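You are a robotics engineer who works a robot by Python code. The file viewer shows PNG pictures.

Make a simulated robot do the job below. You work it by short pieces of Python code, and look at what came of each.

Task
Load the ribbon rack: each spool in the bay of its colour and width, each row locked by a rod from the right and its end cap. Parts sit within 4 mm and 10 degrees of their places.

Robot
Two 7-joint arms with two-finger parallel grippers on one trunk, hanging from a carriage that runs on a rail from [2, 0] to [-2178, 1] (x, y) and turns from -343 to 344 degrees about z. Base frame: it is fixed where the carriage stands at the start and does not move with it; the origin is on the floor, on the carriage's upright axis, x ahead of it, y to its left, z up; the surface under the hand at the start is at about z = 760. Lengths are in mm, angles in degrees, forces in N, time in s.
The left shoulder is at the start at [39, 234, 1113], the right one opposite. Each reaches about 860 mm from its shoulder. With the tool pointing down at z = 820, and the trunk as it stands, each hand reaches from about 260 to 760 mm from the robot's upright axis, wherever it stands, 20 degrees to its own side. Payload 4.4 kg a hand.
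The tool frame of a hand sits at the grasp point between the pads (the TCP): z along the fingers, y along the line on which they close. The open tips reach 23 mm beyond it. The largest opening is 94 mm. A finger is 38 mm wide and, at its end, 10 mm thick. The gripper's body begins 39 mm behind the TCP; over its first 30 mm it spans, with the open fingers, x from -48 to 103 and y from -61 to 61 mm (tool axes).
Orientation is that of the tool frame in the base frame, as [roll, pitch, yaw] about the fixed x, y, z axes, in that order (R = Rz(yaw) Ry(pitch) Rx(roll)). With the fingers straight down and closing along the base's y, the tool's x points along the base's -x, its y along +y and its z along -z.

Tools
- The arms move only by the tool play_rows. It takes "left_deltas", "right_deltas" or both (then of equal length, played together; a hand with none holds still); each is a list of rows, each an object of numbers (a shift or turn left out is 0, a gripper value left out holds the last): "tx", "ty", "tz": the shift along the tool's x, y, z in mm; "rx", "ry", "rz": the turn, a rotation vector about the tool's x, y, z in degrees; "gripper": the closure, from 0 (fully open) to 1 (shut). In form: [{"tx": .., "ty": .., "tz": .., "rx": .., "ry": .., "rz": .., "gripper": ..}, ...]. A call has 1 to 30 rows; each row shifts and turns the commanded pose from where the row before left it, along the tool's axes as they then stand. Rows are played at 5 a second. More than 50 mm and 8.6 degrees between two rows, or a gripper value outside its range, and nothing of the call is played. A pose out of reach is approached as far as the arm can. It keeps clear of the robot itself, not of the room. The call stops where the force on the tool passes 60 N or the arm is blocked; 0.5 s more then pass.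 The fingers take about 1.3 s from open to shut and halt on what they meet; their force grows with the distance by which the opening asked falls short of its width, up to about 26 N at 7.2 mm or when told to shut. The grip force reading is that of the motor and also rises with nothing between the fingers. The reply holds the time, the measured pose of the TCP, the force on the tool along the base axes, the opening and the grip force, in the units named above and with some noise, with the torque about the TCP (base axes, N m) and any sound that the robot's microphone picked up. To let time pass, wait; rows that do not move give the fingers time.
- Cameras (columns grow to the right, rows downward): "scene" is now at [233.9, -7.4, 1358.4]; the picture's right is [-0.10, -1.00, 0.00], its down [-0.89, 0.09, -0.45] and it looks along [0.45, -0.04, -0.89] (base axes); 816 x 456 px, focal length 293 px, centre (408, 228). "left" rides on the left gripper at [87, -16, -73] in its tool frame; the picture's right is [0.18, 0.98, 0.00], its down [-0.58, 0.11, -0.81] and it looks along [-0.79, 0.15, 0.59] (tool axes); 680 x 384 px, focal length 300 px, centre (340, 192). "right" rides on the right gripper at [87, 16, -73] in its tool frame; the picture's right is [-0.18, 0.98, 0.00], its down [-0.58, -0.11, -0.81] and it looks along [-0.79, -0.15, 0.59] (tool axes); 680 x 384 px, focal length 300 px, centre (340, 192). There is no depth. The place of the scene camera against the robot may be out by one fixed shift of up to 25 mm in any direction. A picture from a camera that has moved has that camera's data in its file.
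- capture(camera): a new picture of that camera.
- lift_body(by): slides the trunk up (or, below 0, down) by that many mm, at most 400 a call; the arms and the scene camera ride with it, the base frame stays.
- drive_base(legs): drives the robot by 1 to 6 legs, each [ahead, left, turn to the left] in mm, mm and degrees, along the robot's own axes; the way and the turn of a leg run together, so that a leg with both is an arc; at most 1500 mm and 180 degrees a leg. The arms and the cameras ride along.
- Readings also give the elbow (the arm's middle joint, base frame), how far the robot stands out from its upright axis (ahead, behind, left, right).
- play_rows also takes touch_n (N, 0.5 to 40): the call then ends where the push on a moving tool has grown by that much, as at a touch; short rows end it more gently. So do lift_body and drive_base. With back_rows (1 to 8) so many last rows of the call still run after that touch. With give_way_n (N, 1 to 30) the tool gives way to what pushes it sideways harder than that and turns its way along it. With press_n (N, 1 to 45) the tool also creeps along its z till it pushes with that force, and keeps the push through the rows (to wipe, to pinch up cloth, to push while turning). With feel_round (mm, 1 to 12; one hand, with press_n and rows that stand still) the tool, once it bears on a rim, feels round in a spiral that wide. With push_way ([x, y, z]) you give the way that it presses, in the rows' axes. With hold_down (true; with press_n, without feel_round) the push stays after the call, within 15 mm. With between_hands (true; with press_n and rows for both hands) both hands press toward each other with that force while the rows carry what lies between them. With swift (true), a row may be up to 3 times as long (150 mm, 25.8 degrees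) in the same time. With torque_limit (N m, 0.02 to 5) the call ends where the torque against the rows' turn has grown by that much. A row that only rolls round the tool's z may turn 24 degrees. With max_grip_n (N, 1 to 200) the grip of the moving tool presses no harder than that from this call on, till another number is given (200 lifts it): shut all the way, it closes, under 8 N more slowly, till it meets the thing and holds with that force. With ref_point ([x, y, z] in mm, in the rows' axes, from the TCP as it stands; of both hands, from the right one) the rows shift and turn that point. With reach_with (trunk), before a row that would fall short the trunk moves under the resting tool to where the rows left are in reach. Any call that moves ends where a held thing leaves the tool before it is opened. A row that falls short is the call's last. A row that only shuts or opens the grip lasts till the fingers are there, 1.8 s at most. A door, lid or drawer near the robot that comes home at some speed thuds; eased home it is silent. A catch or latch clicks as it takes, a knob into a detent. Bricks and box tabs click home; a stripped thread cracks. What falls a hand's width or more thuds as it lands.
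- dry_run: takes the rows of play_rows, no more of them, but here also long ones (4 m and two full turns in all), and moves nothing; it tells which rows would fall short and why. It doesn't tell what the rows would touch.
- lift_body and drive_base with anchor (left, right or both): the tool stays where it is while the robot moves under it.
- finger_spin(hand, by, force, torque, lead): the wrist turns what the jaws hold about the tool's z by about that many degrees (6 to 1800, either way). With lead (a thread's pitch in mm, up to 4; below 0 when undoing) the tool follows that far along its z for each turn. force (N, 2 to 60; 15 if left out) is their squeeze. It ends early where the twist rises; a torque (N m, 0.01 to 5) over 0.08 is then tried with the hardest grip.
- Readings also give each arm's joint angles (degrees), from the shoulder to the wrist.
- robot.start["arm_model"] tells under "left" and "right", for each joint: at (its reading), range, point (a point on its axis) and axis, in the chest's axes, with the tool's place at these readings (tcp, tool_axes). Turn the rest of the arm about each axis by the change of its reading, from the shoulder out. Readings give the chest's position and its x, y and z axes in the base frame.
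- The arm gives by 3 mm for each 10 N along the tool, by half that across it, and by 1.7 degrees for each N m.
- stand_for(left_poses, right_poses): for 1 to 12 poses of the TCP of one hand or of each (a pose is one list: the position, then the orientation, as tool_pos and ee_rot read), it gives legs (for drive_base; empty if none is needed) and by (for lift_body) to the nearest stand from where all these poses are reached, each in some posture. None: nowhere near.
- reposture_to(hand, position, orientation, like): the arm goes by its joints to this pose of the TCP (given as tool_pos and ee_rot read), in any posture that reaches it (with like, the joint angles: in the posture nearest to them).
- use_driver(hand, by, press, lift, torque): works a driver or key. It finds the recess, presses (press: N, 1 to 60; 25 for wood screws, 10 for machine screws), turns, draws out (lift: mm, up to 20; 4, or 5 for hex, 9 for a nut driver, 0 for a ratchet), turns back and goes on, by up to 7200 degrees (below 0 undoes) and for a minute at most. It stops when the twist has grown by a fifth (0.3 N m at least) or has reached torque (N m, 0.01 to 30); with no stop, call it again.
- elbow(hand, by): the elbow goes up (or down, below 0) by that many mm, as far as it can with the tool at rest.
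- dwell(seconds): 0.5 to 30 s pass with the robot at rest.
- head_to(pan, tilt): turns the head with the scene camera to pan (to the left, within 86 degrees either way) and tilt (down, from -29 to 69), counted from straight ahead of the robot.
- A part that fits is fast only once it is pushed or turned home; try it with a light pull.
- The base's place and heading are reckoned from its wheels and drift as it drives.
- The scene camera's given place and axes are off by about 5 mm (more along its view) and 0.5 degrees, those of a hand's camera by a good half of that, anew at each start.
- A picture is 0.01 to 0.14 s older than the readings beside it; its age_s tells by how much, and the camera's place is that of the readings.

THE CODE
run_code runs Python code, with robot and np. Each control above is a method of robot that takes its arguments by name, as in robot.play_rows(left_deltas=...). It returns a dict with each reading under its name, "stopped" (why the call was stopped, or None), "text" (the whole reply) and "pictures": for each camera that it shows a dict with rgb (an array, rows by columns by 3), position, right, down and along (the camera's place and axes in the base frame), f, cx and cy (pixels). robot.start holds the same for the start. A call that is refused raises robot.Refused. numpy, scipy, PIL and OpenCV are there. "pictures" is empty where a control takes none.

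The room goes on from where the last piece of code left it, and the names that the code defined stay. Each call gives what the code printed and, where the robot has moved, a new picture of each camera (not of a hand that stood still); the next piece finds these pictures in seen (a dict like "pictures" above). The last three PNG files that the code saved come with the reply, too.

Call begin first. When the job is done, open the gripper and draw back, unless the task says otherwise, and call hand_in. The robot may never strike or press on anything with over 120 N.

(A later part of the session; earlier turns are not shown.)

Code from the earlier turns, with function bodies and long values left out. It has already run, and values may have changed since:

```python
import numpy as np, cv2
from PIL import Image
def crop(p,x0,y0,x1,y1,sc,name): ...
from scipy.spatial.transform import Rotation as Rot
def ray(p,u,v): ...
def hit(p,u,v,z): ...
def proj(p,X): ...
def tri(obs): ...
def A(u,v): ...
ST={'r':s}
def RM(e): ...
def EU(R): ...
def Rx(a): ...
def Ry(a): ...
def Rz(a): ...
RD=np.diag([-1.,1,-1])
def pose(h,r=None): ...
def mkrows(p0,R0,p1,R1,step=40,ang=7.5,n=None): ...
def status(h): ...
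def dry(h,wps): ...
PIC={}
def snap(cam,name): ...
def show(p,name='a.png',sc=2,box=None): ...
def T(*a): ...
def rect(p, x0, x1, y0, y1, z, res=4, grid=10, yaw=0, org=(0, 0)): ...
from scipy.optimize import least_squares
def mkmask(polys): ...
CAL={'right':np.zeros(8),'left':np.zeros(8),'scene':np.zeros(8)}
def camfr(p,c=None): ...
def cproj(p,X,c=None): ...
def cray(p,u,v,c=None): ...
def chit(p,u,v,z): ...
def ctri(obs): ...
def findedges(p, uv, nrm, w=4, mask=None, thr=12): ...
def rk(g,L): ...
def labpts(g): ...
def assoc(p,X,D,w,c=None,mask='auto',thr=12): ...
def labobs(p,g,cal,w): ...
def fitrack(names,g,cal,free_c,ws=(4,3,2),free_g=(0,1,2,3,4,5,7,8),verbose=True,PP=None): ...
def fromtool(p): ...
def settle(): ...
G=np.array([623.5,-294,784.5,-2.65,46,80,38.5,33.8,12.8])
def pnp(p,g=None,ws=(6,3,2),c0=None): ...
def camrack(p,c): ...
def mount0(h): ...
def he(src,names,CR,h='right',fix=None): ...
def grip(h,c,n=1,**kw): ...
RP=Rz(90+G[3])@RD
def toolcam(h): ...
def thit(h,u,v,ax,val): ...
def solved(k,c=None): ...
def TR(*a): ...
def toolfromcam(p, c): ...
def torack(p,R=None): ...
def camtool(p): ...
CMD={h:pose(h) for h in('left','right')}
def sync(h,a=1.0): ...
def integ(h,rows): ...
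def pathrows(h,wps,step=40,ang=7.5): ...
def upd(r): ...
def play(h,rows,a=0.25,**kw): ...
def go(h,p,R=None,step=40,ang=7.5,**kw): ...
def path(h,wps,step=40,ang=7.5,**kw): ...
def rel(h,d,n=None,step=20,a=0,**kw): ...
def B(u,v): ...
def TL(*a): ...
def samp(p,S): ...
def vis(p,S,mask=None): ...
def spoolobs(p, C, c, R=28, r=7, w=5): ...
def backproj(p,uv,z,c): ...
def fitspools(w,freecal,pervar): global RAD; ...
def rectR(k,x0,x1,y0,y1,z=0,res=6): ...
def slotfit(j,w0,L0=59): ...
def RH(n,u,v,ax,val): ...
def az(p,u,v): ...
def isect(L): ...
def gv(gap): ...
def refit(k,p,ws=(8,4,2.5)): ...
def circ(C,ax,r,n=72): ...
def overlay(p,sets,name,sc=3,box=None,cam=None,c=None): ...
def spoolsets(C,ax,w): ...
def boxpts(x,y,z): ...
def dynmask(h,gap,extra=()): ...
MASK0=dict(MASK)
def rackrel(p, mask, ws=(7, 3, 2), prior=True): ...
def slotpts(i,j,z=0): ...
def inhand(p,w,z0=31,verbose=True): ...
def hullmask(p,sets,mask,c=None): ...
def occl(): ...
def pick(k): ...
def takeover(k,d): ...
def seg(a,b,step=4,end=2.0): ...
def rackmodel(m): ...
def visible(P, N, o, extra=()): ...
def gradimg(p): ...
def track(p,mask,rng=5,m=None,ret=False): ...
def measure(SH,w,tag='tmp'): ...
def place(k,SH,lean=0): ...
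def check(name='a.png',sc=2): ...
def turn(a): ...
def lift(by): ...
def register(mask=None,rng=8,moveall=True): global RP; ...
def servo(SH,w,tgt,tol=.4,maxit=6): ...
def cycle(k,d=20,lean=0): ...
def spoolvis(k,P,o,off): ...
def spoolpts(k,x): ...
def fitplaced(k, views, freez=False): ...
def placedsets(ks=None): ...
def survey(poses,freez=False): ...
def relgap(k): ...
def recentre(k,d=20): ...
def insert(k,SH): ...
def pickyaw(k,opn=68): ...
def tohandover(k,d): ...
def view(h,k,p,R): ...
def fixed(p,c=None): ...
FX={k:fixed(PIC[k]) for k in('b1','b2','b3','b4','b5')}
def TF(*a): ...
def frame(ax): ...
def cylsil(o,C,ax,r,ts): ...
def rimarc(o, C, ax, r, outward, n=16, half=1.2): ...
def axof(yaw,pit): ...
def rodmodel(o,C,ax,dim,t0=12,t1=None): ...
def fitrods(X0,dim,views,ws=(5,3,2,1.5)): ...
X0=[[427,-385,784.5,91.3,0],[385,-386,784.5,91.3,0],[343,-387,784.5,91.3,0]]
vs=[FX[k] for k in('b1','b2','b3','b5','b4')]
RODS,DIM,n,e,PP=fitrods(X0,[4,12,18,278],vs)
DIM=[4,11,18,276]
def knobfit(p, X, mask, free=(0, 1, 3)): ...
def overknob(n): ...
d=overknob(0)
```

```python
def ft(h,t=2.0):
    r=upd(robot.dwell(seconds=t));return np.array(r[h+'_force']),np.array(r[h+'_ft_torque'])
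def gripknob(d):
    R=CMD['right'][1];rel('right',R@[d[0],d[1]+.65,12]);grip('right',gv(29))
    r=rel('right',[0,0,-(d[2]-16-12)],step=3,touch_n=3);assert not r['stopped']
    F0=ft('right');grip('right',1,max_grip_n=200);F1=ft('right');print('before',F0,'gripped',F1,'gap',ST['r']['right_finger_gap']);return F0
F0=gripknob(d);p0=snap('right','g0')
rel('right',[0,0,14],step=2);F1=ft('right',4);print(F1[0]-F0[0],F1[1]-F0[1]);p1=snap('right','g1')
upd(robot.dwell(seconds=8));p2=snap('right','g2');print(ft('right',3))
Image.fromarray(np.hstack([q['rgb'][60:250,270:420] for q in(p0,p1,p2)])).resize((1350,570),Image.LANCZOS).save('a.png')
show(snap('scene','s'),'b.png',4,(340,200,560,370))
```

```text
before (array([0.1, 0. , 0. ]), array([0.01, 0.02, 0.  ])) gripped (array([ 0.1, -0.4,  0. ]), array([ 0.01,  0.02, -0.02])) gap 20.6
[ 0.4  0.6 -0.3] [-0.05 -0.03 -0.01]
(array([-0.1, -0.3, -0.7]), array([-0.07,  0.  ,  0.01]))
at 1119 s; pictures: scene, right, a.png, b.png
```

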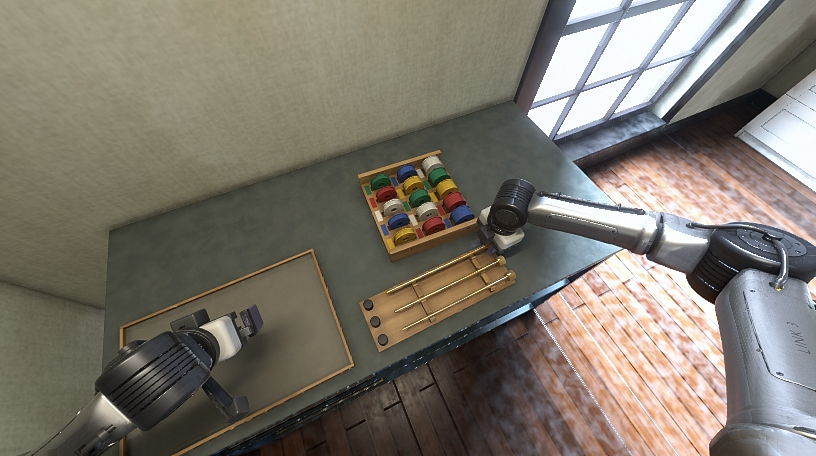

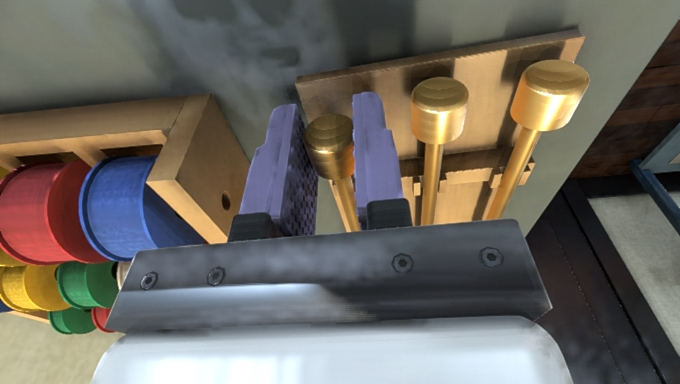

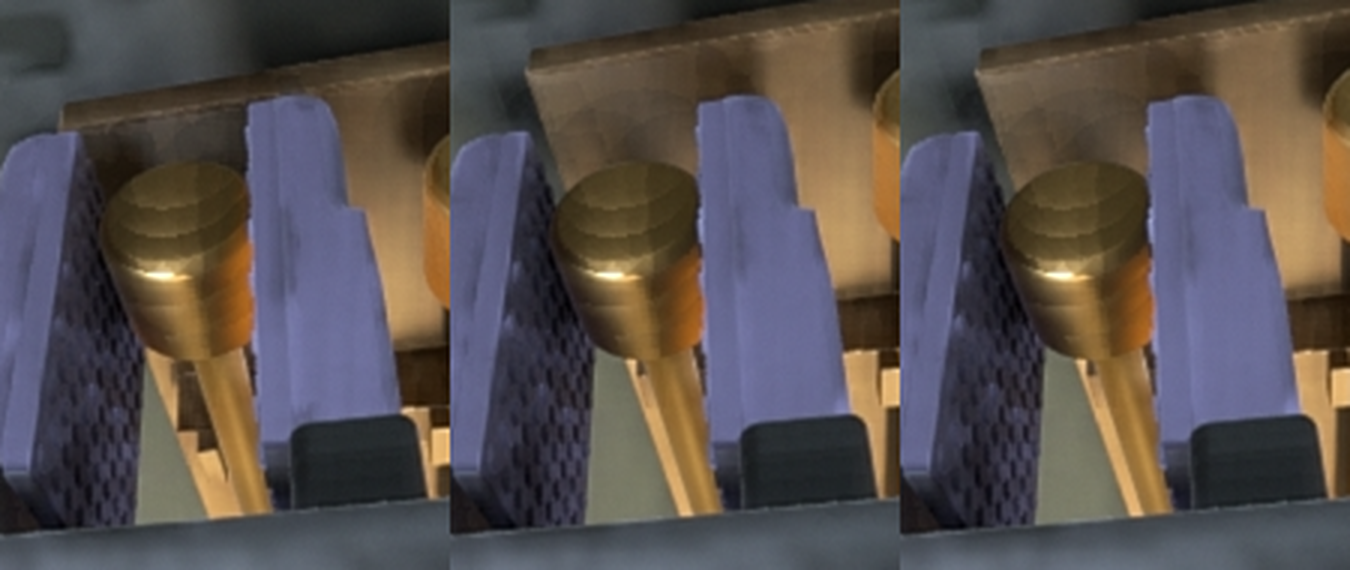

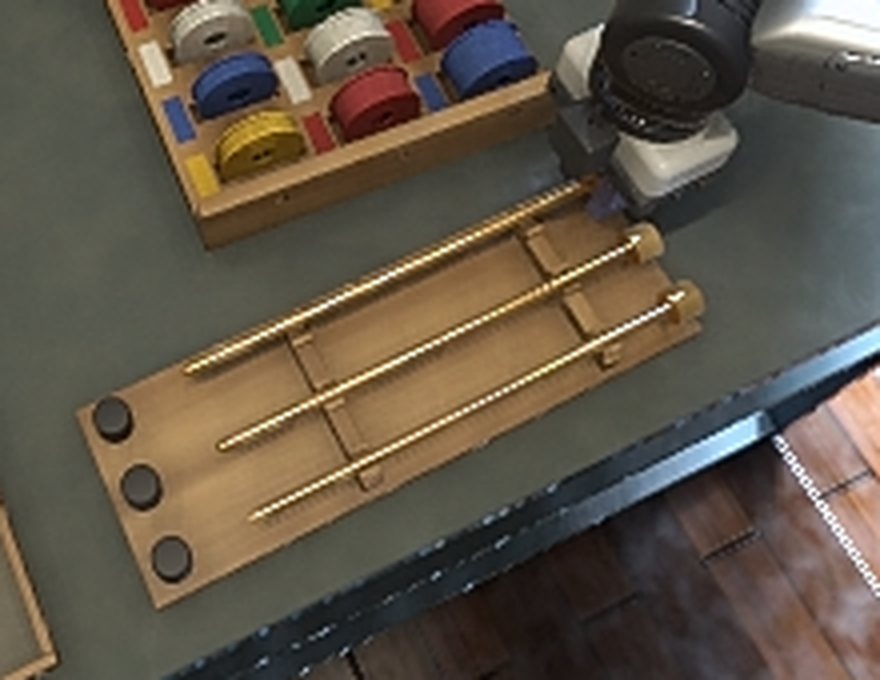

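```python
def rodinhand(p):
    tc=toolcam('right');tc['rgb']=p['rgb'];o=camfr(tc)[0]
    x=np.array([-9,-.65,16.]);ax=np.array([-1.,0,0])
    def mdl(x):
        S=[rimarc(o,x,ax,11,1,12,.8),rimarc(o,x-ax*18,ax,11,-1,12,.8)];return np.vstack([a for a,b in S]),np.vstack([b for a,b in S])
    for w in(6,3,2):
        P,D=mdl(x);m,nn,ok=assoc(tc,P,D,w,mask=None,thr=5)
        f=least_squares(lambda v:np.r_[((cproj(tc,mdl(np.array([v[0],-.65,v[1]]))[0])-m)*nn).sum(1)[ok],(v-[-9,16])*.7],x[[0,2]],loss='cauchy',f_scale=.7);x[[0,2]]=f.x
    return x
KH=rodinhand(p2);print(KH)
def rodpose(tip,j,dy=0,dz=0,yaw=0,pit=0):
    # hand pose that puts the tip at rack x=tip
    R=Rz(G[3]+yaw)@Ry(-pit)@RD;T_=rk(G,[tip,80*j+dy,13.7+dz]);return T_-R@(KH+[-276,0,0]),R
def swing(j):
    p,R=rodpose(-148,j,dz=0)
    rel('right',[0,0,30],step=10);c=CMD['right'][0]
    wps=[([c[0],c[1],885],None),([330,-340,885],Rz(50)@RD),([p[0],p[1],885],R)]
    t=dry('right',wps+[(p,R)]);assert 'every row' in t,t
    r=path('right',wps,step=25,ang=4);assert not r['stopped']
    r=go('right',p+[0,0,20],R,step=15);r=go('right',p,R,step=4,touch_n=3);assert not r['stopped']
    status('right')
swing(1)
def leftview(cam,yaw,tilt,tag):
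    # put the left camera at a rack point
    R=Rz(G[3]+yaw)@Ry(tilt)@RD;q=rk(G,cam)-R@[87,-16,-73]
    t=dry('left',[(q,R)]);assert 'every row' in t,t
    r=go('left',q,R);assert not r['stopped'];settle();return lsnap(tag)
def lsnap(tag):
    p=snap('left',tag);c,n,e=track(p,MASK0['left']);p['c']=c;print('  ',tag,n,round(e,2),c[:6]-CAL['left'][:6]);return p
go('left',[470,0,950],Rz(-60)@Ry(12)@RD)
pa=leftview([-160,180,165],-80,12,'va');status('left');show(pa,'a.png',2,(0,0,680,260))
```

```text
[-11.57  -0.65  17.38]
Traceback (most recent call last):
  File "code55", line 23, in <module>
    swing(1)
    ~~~~~^^^
  File "code55", line 19, in swing
    t=dry('right',wps+[(p,R)]);assert 'every row' in t,t
                                      ^^^^^^^^^^^^^^^^
AssertionError: right hand would fall short: row 3, 4 (row 3: joint 4 at its end (1 is at the shoulder); short by 71.0 mm and 18.0 degrees; another posture of the arm reaches the last pose; with reach_with the robot looks for a place from which the rows are in reach)
at 1120 s; pictures: scene, right
```

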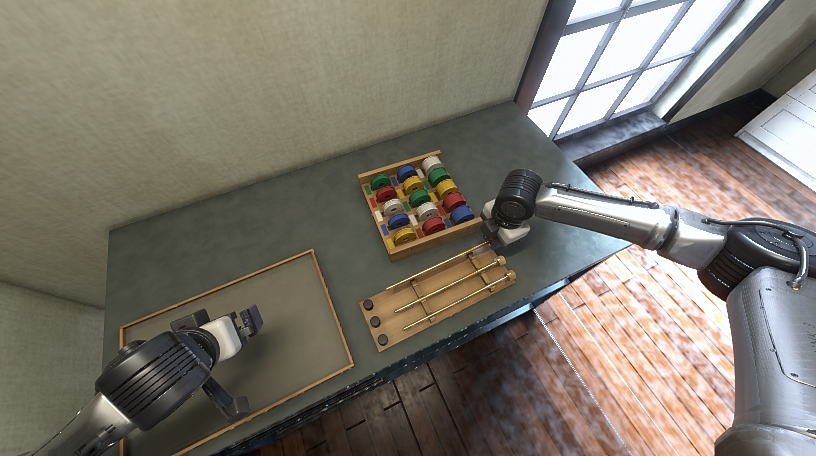

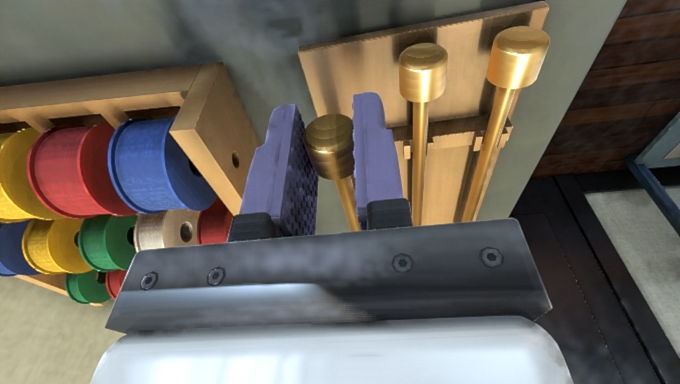

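```python
lift(100);turn(-15);status('right');status('left')
def swing(j):
    p,R=rodpose(-152,j,dz=0)
    c=CMD['right'][0]
    wps=[([c[0],c[1],max(c[2],880)],None),([300,-360,885],Rz(45)@RD),([p[0],p[1],880],R)]
    t=dry('right',wps+[(p,R),rodpose(140,j)]);assert 'every row' in t,t
    r=path('right',wps,step=25,ang=4);assert not r['stopped']
    r=go('right',p+[0,0,25],R,step=15);r=go('right',p,R,step=4,touch_n=3);assert not r['stopped']
    status('right')
def leftview(cam,yaw,tilt,tag):
    R=Rz(G[3]+yaw)@Ry(tilt)@RD;q=rk(G,cam)-R@[87,-16,-73]
    t=dry('left',[(q,R)]);assert 'every row' in t,t
    r=go('left',q,R);assert not r['stopped'];settle();return lsnap(tag)
def lsnap(tag,rng=5):
    p=snap('left',tag);c,n,e=track(p,MASK0['left'],rng=rng);p['c']=c;print('  ',tag,n,round(e,2),c[:6]-CAL['left'][:6]);return p
def lregister():
    global RP
    settle();p=snap('left','reg');c,n,e=track(p,MASK0['left'],rng=8)
    o,Rc=camrack(p,c);ow,Rw,_,_=camfr(p);yaw=Rot.from_matrix(Rw@Rc.T).as_rotvec(degrees=True)[2];g0=ow-Rz(yaw)@o
    print('register',n,round(e,2),g0-G[:3],round(yaw-G[3],2));assert n>60 and e<.4
    G[:2]=g0[:2];G[3]=yaw;RP=Rz(90+G[3])@RD
go('left',[500,-40,960],Rz(-70)@Ry(12)@RD)
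pa=leftview([-90,150,185],-75,15,'va');status('left');lregister();show(pa,'a.png',2,(0,0,680,260))
```

```text
chest [-2.0, -0.6, 1288.0]
base [-0.8, 1.3, -24.6] [-2.0, -0.6, 1288.0]
right pos [309.2, -491.9, 941.6] rot [-180.0, -0.1, -103.7] F [-0.2, 0.2, -0.6] T [-0.07, -0.01, 0.0] gap 20.6 gf 25.9 
   q [64.0, 56.2, -84.8, 101.9, 72.2, -77.0, -53.7] elb [6.3, -583.3, 1187.5] t 1123.9
left pos [458.0, 51.6, 1050.4] rot [180.0, 29.8, 164.9] F [1.4, 0.1, -0.1] T [0.02, 0.01, 0.02] gap 93.7 gf 0.0 
   q [32.1, 50.2, -44.7, 141.5, 33.8, -104.8, 71.5] elb [388.7, 383.9, 1077.8] t 1123.9
   va 220 0.14 [ 0.05  0.17 -0.26 -0.44 -3.44 -1.72]
left pos [570.8, -197.6, 879.0] rot [-179.8, -14.8, 102.7] F [-0.1, 0.4, -0.6] T [-0.02, 0.01, 0.0] gap 93.7 gf 0.0 
   q [63.1, 2.0, -79.7, 44.1, 62.1, -91.7, -9.9] elb [430.4, 41.1, 1121.7] t 1128.4
register 220 0.14 [ 1.07 -3.76  0.8 ] -0.31
at 1129 s; pictures: scene, right, left, a.png
```

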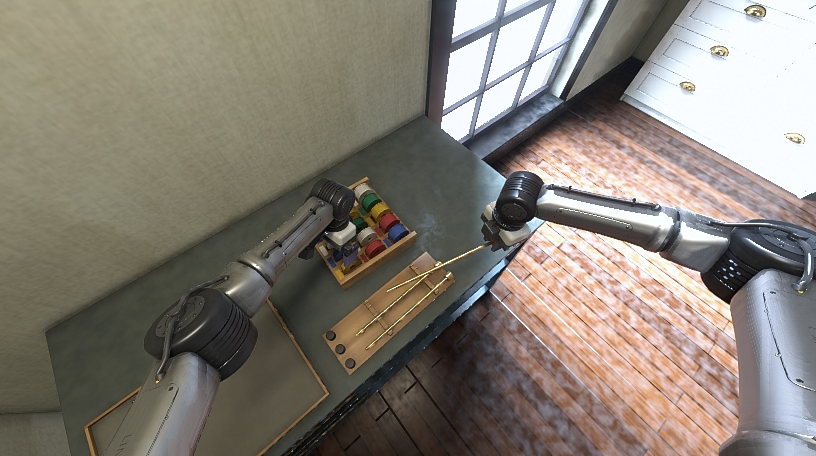

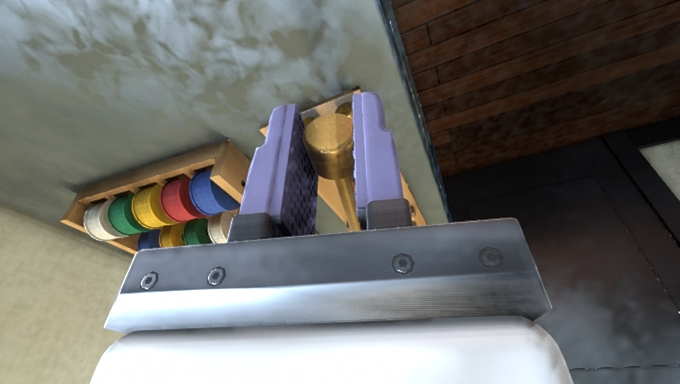

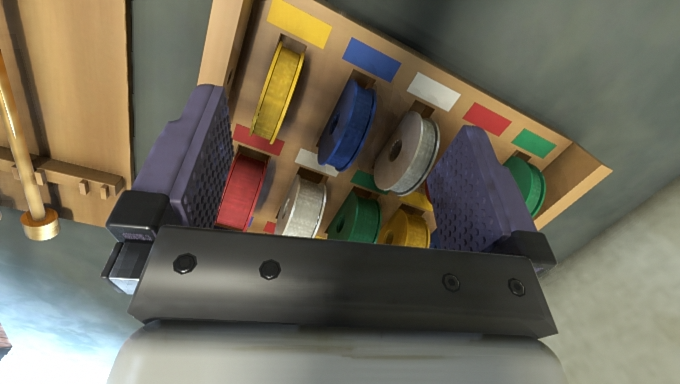

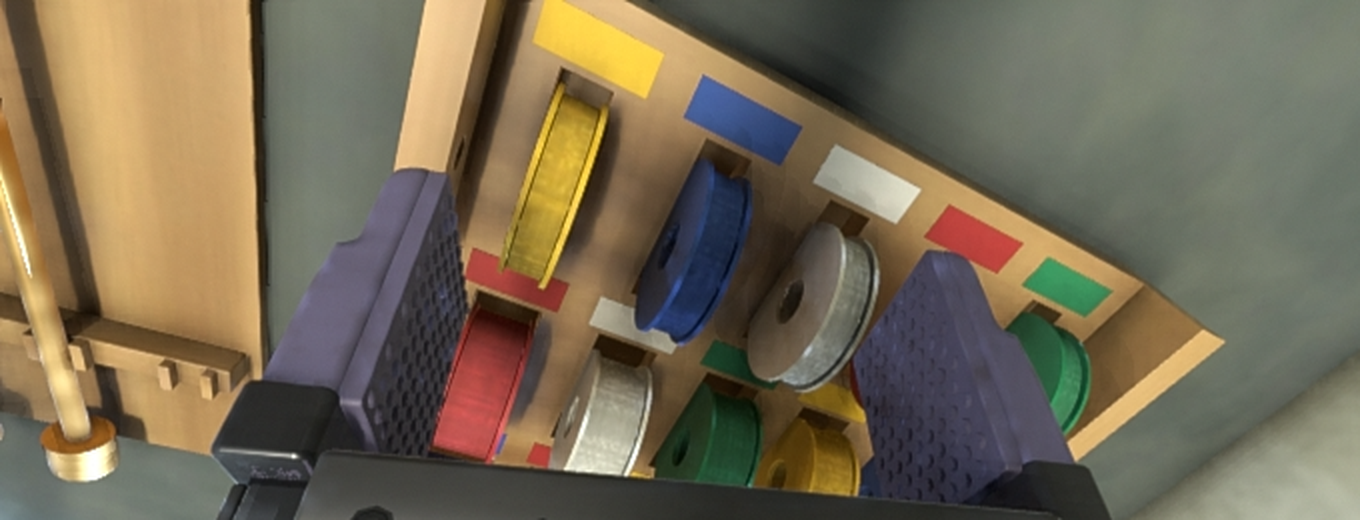

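```python
go('left',[520,20,960],Rz(-70)@Ry(12)@RD)
swing(1)
pa=leftview([-165,190,160],-85,12,'va');status('left')
pb=leftview([-215,95,175],-10,20,'vb');status('left')
def expect(j,tip=-152):
    return rk(G,[tip-276,80*j,13.7]),axof(G[3],0)
C,ax=expect(1)
for p,nm in((pa,'a.png'),(pb,'b.png')):
    overlay(p,[cylsil(camfr(p,p['c'])[0],C,ax,4,np.arange(60,277,3.))[0]],nm,2,(0,0,680,260),c=p['c'])
```

```text
right pos [190.4, -193.7, 818.3] rot [-180.0, -0.1, 177.3] F [0.2, 0.0, -1.1] T [0.0, 0.04, 0.0] gap 20.6 gf 25.8 
   q [32.9, 34.2, -87.5, 121.3, 34.4, -88.8, 64.8] elb [20.3, -472.7, 1012.3] t 1137.9
   va 184 0.15 [ 0.05 -0.11 -0.04 -0.15 -0.32  0.28]
left pos [488.4, -169.1, 858.2] rot [179.9, -12.3, 92.2] F [0.7, -0.2, 0.0] T [-0.01, 0.01, -0.01] gap 93.7 gf 0.0 
   q [57.1, 12.5, -83.5, 73.0, 58.9, -92.0, -1.9] elb [440.2, 110.5, 1088.0] t 1140.2
   vb 108 0.18 [-0.24  0.02 -0.03 -1.79 -2.14  0.25]
left pos [474.8, -187.2, 862.2] rot [-180.0, -20.0, 167.4] F [-0.3, 0.8, -0.2] T [0.0, 0.02, -0.03] gap 93.7 gf 0.2 
   q [50.0, 9.5, -65.8, 65.9, 65.5, -96.3, 61.3] elb [416.6, 105.0, 1057.0] t 1143.4
at 1143 s; pictures: scene, right, left, a.png, b.png
```

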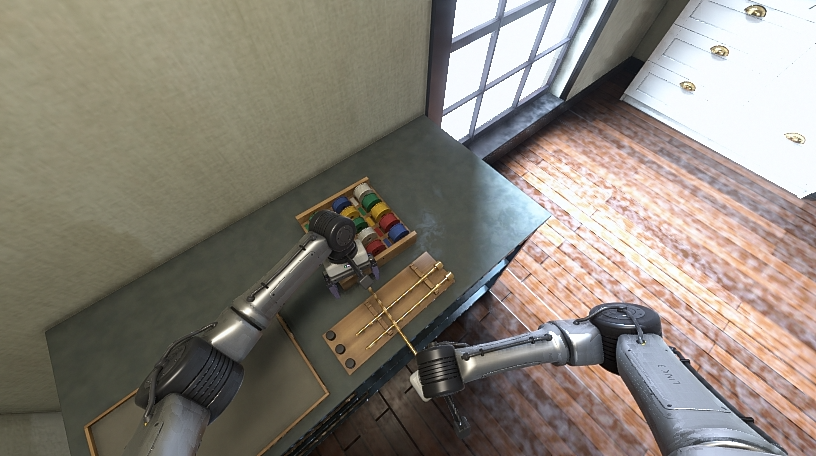

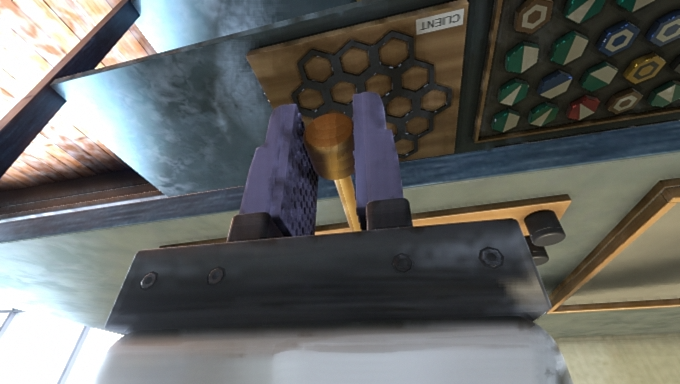

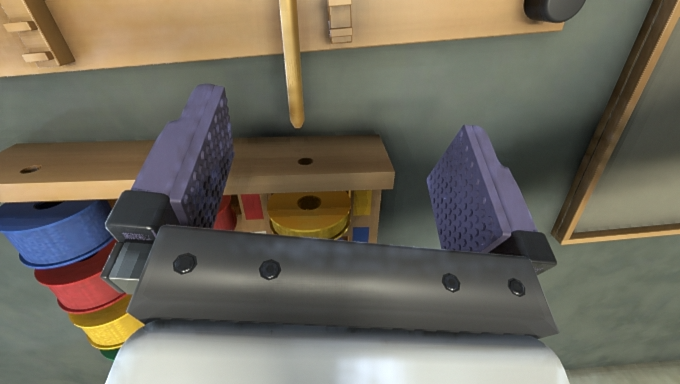

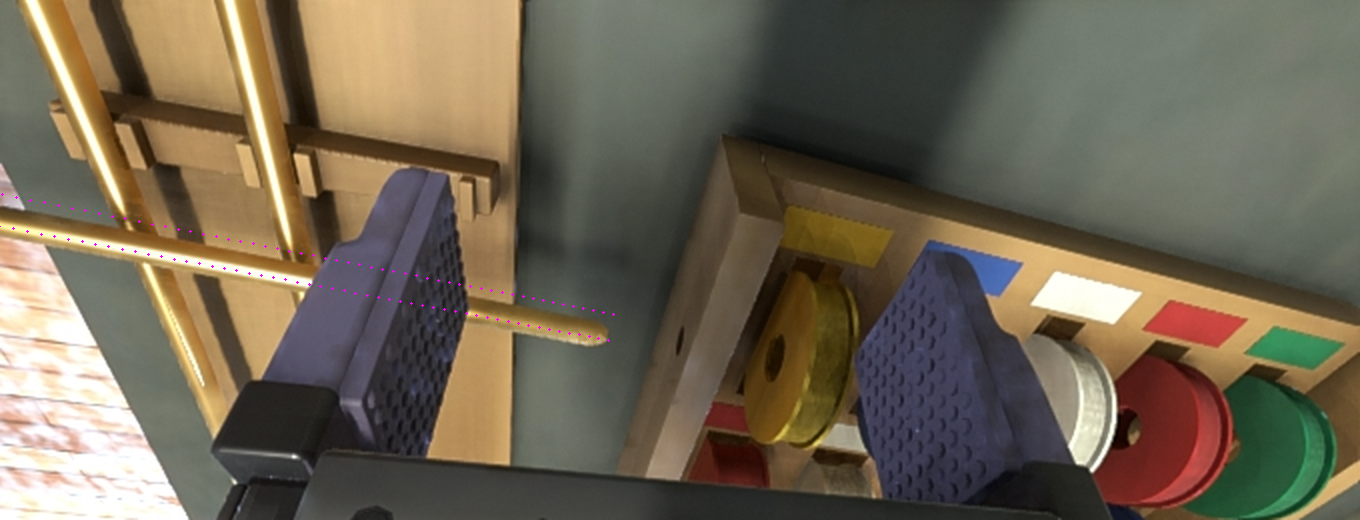

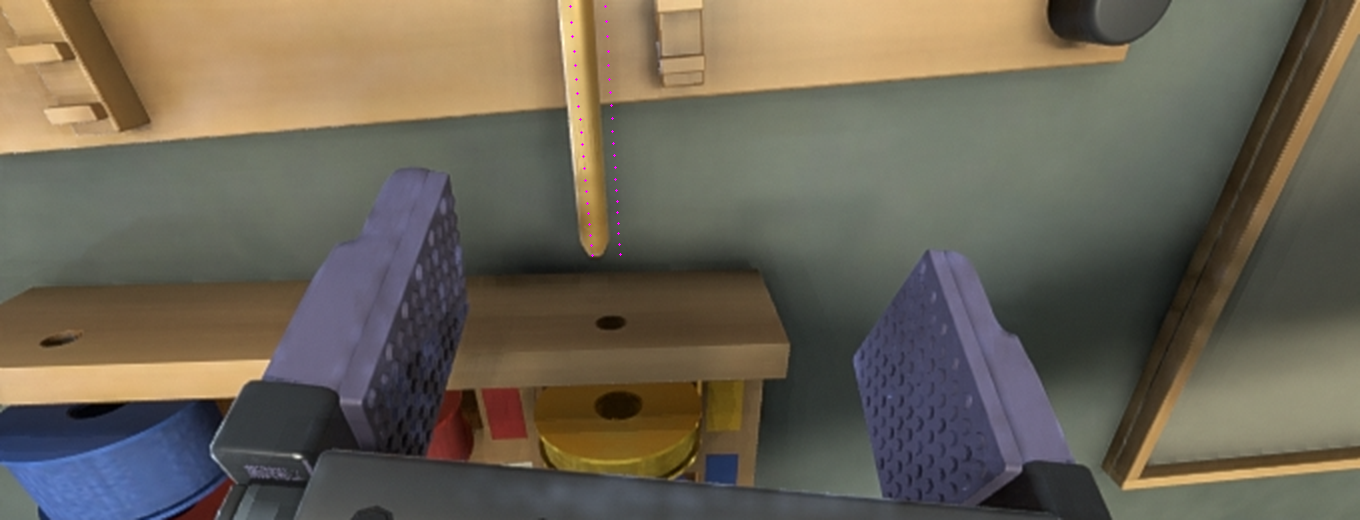

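```python
def fitline(views,j,x0,xr,rng=6,knobprior=True,sig=2.0):
    # rod line in the rack frame: (dy,dz) at x0, slopes in degrees
    VV=[(p,camrack(p,p['c'])[0]) for p in views];ts=np.arange(xr[0],xr[1],2.5)-x0
    def mdl(v,o):
        ax=axof(v[2],v[3]);return cylsil(o,np.array([x0,80*j+v[0],13.7+v[1]]),ax,4,ts)
    keep=[]
    for p,o in VV:
        P,D=mdl(np.zeros(4),o);Rc=camrack(p,p['c'])[1]
        ok=((P-o)@Rc[:,2]>30)&vis(p,np.clip(cproj(p,rk(G,P),p['c']),-9,2000),cv2.erode(MASK0[p['cam']],np.ones((5,5),np.uint8)))&visible(P,np.zeros(len(P)),o)
        keep.append(ok)
    def sc_(v):
        tot=[]
        for (p,o),ok in zip(VV,keep):
            if ok.sum()<2: continue
            P,D=mdl(v,o);X=rk(G,P[ok]);uv=cproj(p,X,p['c']);t=cproj(p,X+D[ok]@Rz(G[3]).T*.1,p['c'])-uv;t/=np.linalg.norm(t,axis=1,keepdims=True);gx,gy=gradimg(p)
            u=np.clip(uv[:,0].astype(int),0,679);w=np.clip(uv[:,1].astype(int),0,383)
            tot.append(np.minimum(np.linalg.norm(-gx[w,u]*t[:,1:2]+gy[w,u]*t[:,0:1],axis=1),14).mean())
        return np.mean(tot)
    a=np.arange(-rng,rng+.1,.5);best=max((sc_([y,z,0,0])-.004*(y*y+z*z),y,z) for y in a for z in a)
    v=np.array([best[1],best[2],0,0])
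    kp=torack(CMD['right'][0]+CMD['right'][1]@KH)
    for w in(3,2,1.5):
        ob=[]
        for (p,o),ok in zip(VV,keep):
            P,D=mdl(v,o);m,nn,k2=assoc(p,rk(G,P[ok]),D[ok]@Rz(G[3]).T,w,p['c'],thr=5) if ok.sum() else (np.zeros((0,2)),np.zeros((0,2)),np.zeros(0,bool));ob.append((m,nn,k2))
        def res(v):
            out=[((cproj(p,rk(G,mdl(v,o)[0][ok]),p['c'])-m)*nn).sum(1)[k2] for (p,o),ok,(m,nn,k2) in zip(VV,keep,ob)]
            return np.concatenate(out+[v[2:]*.5])
        f=least_squares(res,v,loss='cauchy',f_scale=.5);v=f.x
    ax=axof(v[2],v[3]);kk=np.array([x0,80*j+v[0],13.7+v[1]])+ax*(kp[0]-x0)
    print('line dy,dz,yaw,pitch',v,'pts',[int(k2.sum()) for m,nn,k2 in ob],'err %.2f'%np.median(np.abs(f.fun)),'knob by line',kk-[0,80*j,13.7],'by arm',kp-[0,80*j,13.7])
    return v,[rk(G,mdl(v,o)[0][ok]) for (p,o),ok in zip(VV,keep)]
v,PP=fitline([pa,pb],1,-152,(-400,-160))
for p,P,nm in((pa,PP[0],'a.png'),(pb,PP[1],'b.png')): overlay(p,[P],nm,3,(0,0,420,220),c=p['c'])
tp=ctri([(fixed(pa),608/2,336/2),(fixed(pb),597/2,256/2)]);print(torack(tp[0]),tp[1])
show(pa,'c.png',12,(270,150,350,190))
```

```text
line dy,dz,yaw,pitch [-2.93  0.66 -0.26 -0.29] pts [76, 40] err 0.11 knob by line [-427.82   -1.67    2.05] by arm [-427.82   -0.01    0.25]
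[-152.3    77.53   14.99] [[0.1, 0.1], [0.1, -0.2]]
at 1143 s; pictures: a.png, b.png, c.png
```

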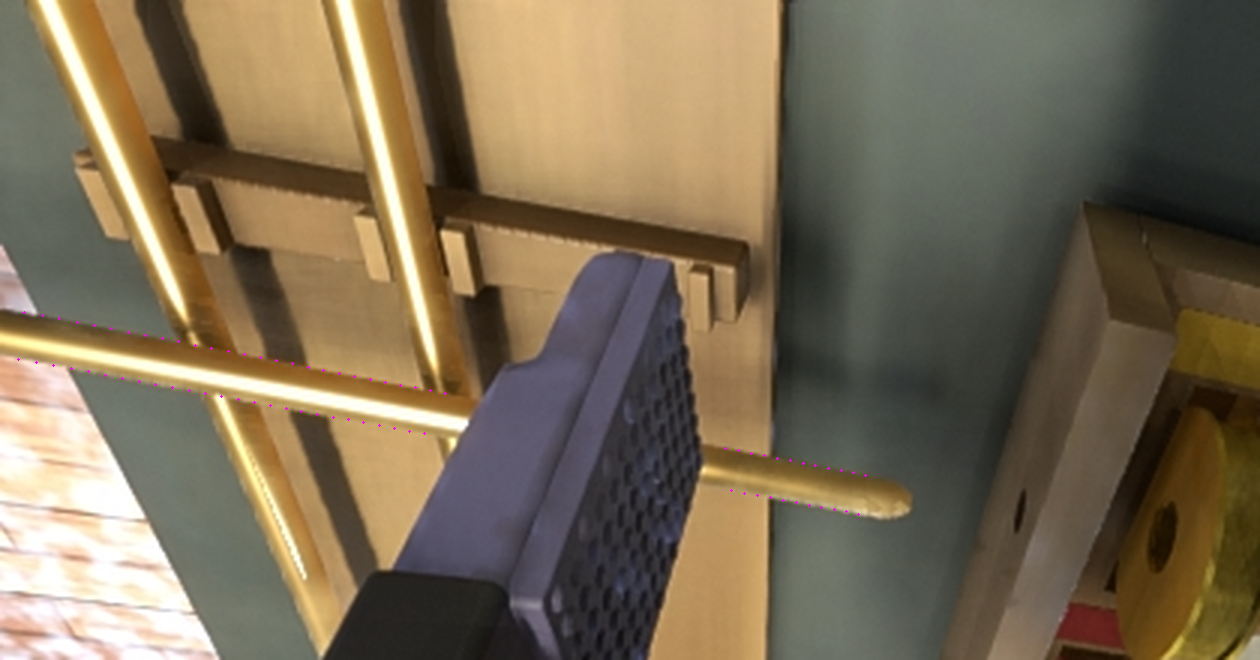

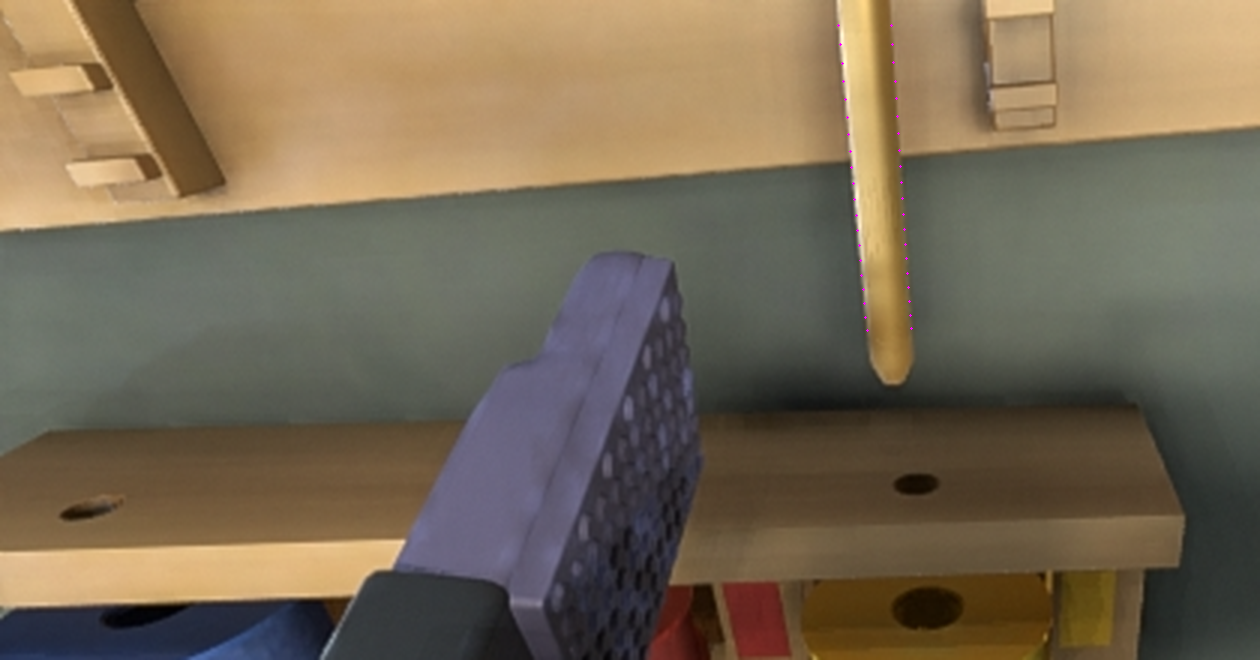

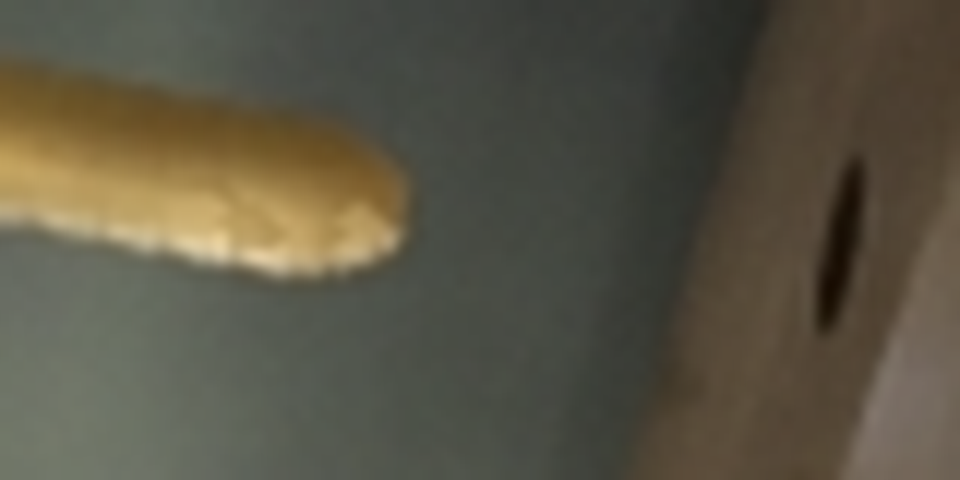

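```python
ROD={}
def setrod(v,j,x0,tipx):
    # store the measured line in the commanded tool frame
    p,R=CMD['right'];ax=axof(v[2],v[3]);T_=np.array([x0,80*j+v[0],13.7+v[1]])+ax*(tipx-x0)
    ROD['tip']=R.T@(rk(G,T_)-p);ROD['ax']=R.T@Rz(G[3])@ax
def rodnow():
    p,R=CMD['right'];T_=torack(p+R@ROD['tip']);ax=Rz(G[3]).T@R@ROD['ax'];return T_,ax
def rodtarget(tipx,j,dy=0,dz=0,yaw=0,pit=0,x0=-124):
    p,R=CMD['right'];ax=axof(yaw,pit);T_=rk(G,np.array([x0,80*j+dy,13.7+dz])+ax*(tipx-x0));a1=Rz(G[3])@ax;a0=R@ROD['ax']
    R2=Rot.from_rotvec(np.cross(a0,a1)).as_matrix()@R
    return T_-R2@ROD['tip'],R2
def move(h,q,Q,step=3,**kw):
    # straight move that keeps the commanded pose known after a stop
    p,R=CMD[h];rows=mkrows(p,R,q,Q,step,2);n=len(rows)
    for i in range(0,n,30):
        p0,R0=CMD[h];r=upd(robot.play_rows(**{h+'_deltas':rows[i:i+30]},**kw));integ(h,rows[i:i+30])
        if r['stopped']:
            p1,R1=CMD[h];d=p1-p0;f=float(np.clip((pose(h)[0]-p0)@d/(d@d),0,1))
            CMD[h]=(p0+f*d,R0@Rot.from_rotvec(f*Rot.from_matrix(R0.T@R1).as_rotvec()).as_matrix());break
    return r
setrod(v,1,-152,-152.3)
move('right',*rodtarget(-136,1),step=3,touch_n=2.5);settle()
pb=lsnap('vb');pa=leftview([-165,190,160],-85,12,'va')
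v,PP=fitline([pa,pb],1,-130,(-400,-144),rng=3)
overlay(pa,[PP[0]],'a.png',3,(0,0,420,220),c=pa['c']);overlay(pb,[PP[1]],'b.png',4,(200,0,420,220),c=pb['c'])
```

```text
vb 108 0.17 [-0.28  0.01 -0.02 -1.83 -2.18  0.35]
   va 186 0.16 [ 0.11 -0.03 -0.11  0.2   0.24  0.46]
line dy,dz,yaw,pitch [-0.45  0.42 -0.27  0.14] pts [88, 54] err 0.12 knob by line [-411.52    0.9    -0.27] by arm [-411.53    1.67   -1.8 ]
at 1149 s; pictures: scene, right, left, a.png, b.png
```

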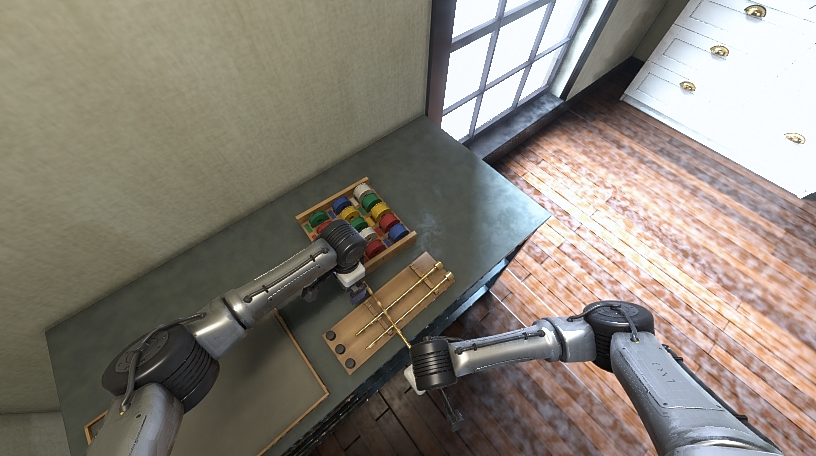

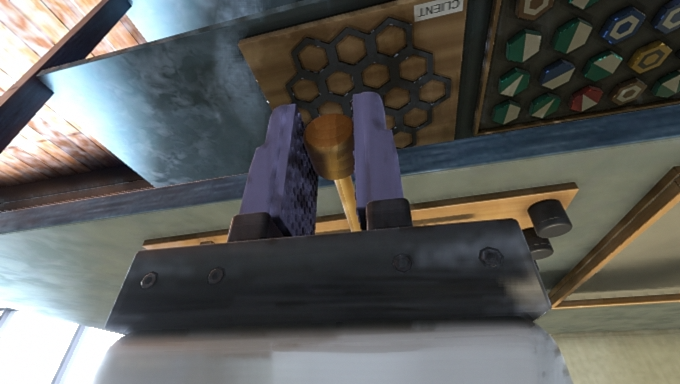

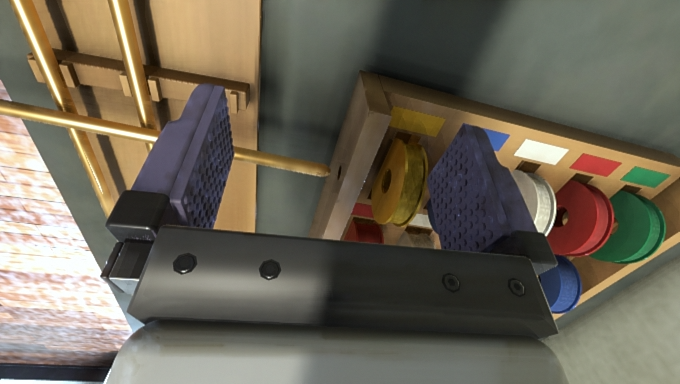

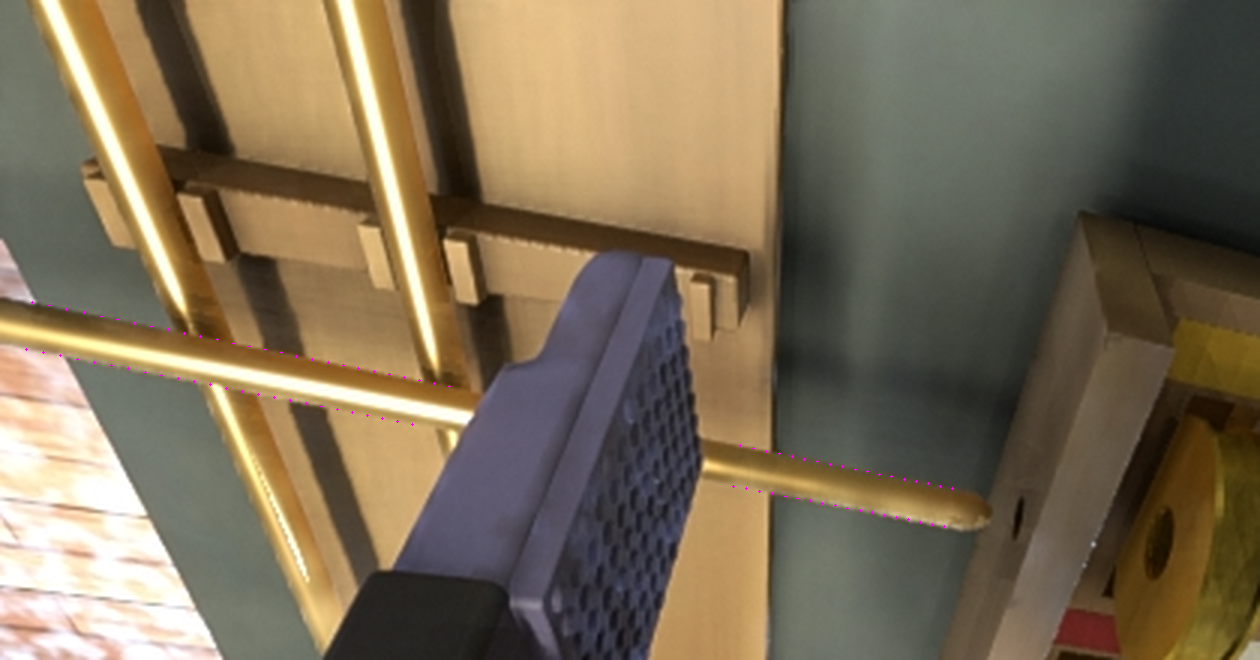

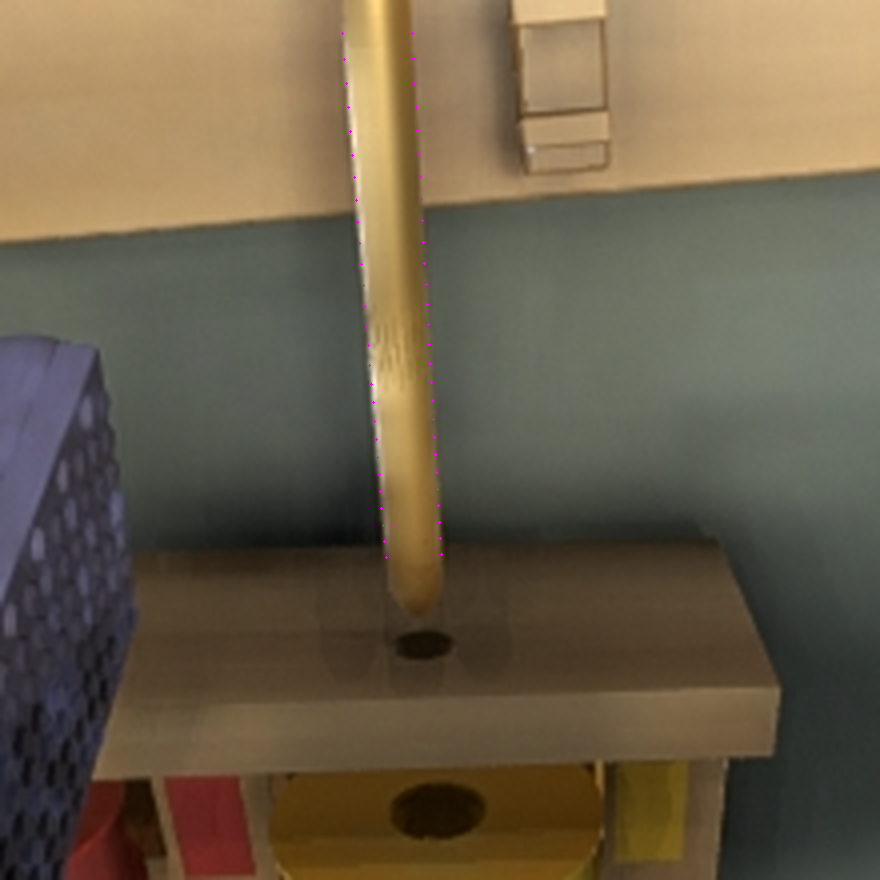

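```python
setrod(v*[1,1,.6,.6],1,-130,-136)
r=move('right',*rodtarget(-112,1,pit=-.3),step=1.5,touch_n=3);print(rodnow(),ft('right',1))
if not r['stopped']:
    r=move('right',*rodtarget(-30,1,pit=-.6,dz=.2),step=4,touch_n=3);print(rodnow(),ft('right',1))
pa=lsnap('va');show(pa,'a.png',2,(0,0,680,260))
```

```text
(array([-112.  ,   80.  ,   13.64]), array([ 1.  , -0.  , -0.01])) (array([ 0.4,  0.7, -0.6]), array([-0.02,  0.06,  0.03]))
(array([-30.01,  80.  ,  12.92]), array([ 1.  , -0.  , -0.01])) (array([ 0.2,  1.2, -1. ]), array([0.  , 0.05, 0.01]))
   va 186 0.15 [ 0.09 -0.04 -0.11  0.16  0.12  0.37]
at 1159 s; pictures: scene, right, a.png
```

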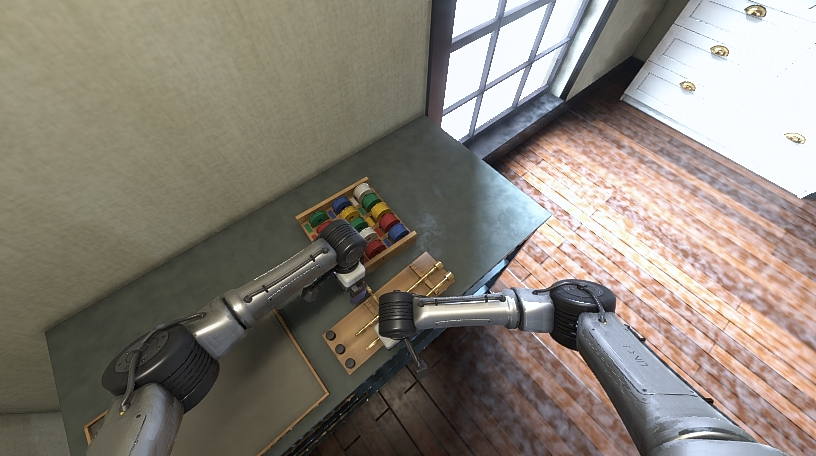

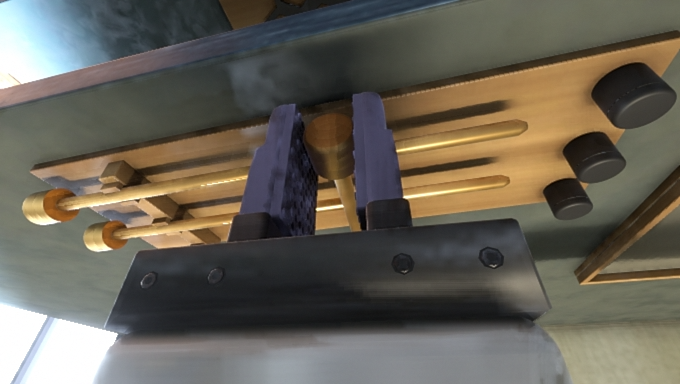

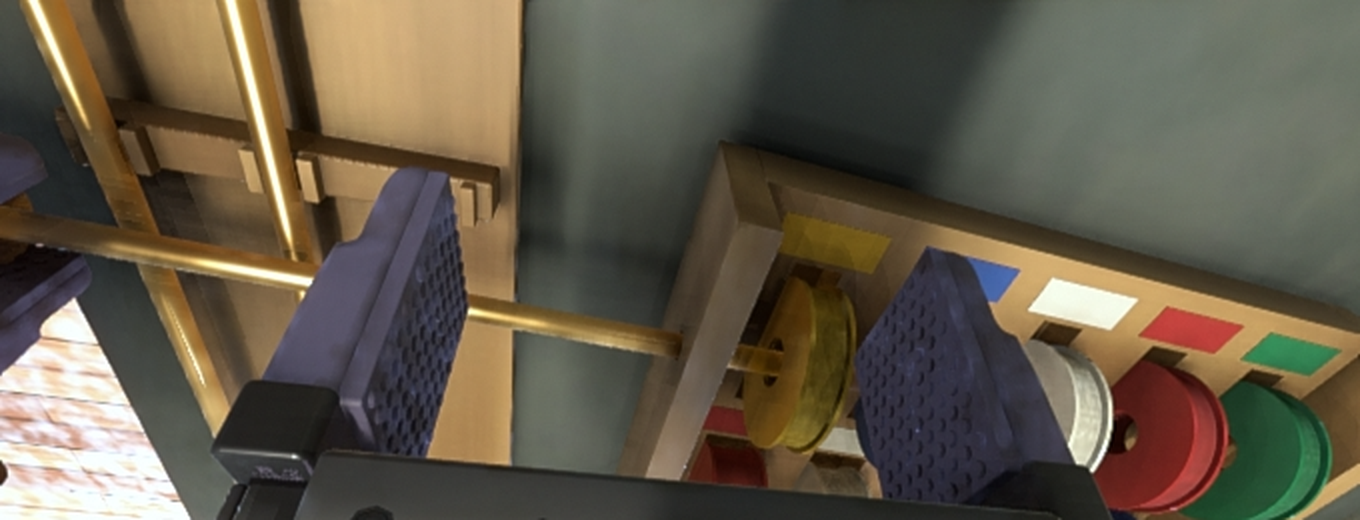

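```python
pa=leftview([-10,215,160],-58,4,'va');status('left')
r=move('right',*rodtarget(70,1,pit=-.6,dz=.3),step=4,touch_n=3);print(rodnow(),ft('right',1))
if not r['stopped']:
    r=move('right',*rodtarget(111,1),step=3,touch_n=3);print(rodnow(),ft('right',1))
pa=lsnap('va');show(pa,'a.png',3,(130,0,600,260))
p=snap('right','rr');c,n,e=track(p,dynmask('right',21,[boxpts((-80,10),(-12,12),(5,29))]));q,Q=toolfromcam(p,c);print(n,e,'knob',q+Q@KH,'axis',-Q[:,0]*57.3)
```

```text
va 166 0.17 [-0.01 -0.04 -0.04  1.67  0.01  1.07]
left pos [678.0, -142.9, 868.6] rot [-180.0, -4.0, 119.5] F [0.0, 0.1, 0.6] T [0.04, -0.02, 0.0] gap 93.7 gf 0.2 
   q [65.8, 0.0, -71.3, 16.8, 63.9, -76.0, -18.9] elb [432.3, 24.6, 1142.9] t 1161.5
(array([69.99, 80.  , 11.97]), array([ 1.  ,  0.  , -0.01])) (array([ 2. , -1.6, -0.7]), array([ 0.  ,  0.1 , -0.07]))
(array([111. ,  80. ,  13.7]), array([ 1., -0., -0.])) (array([-0.2, -0.5, -1.4]), array([-0.04,  0.04, -0.07]))
   va 166 0.17 [ 0.04 -0.04 -0.02  0.07  0.3   0.76]
48 0.15776586570400408 knob [-163.88   80.62   13.59] axis [57.3  -0.03  0.03]
at 1172 s; pictures: scene, right, left, a.png
```

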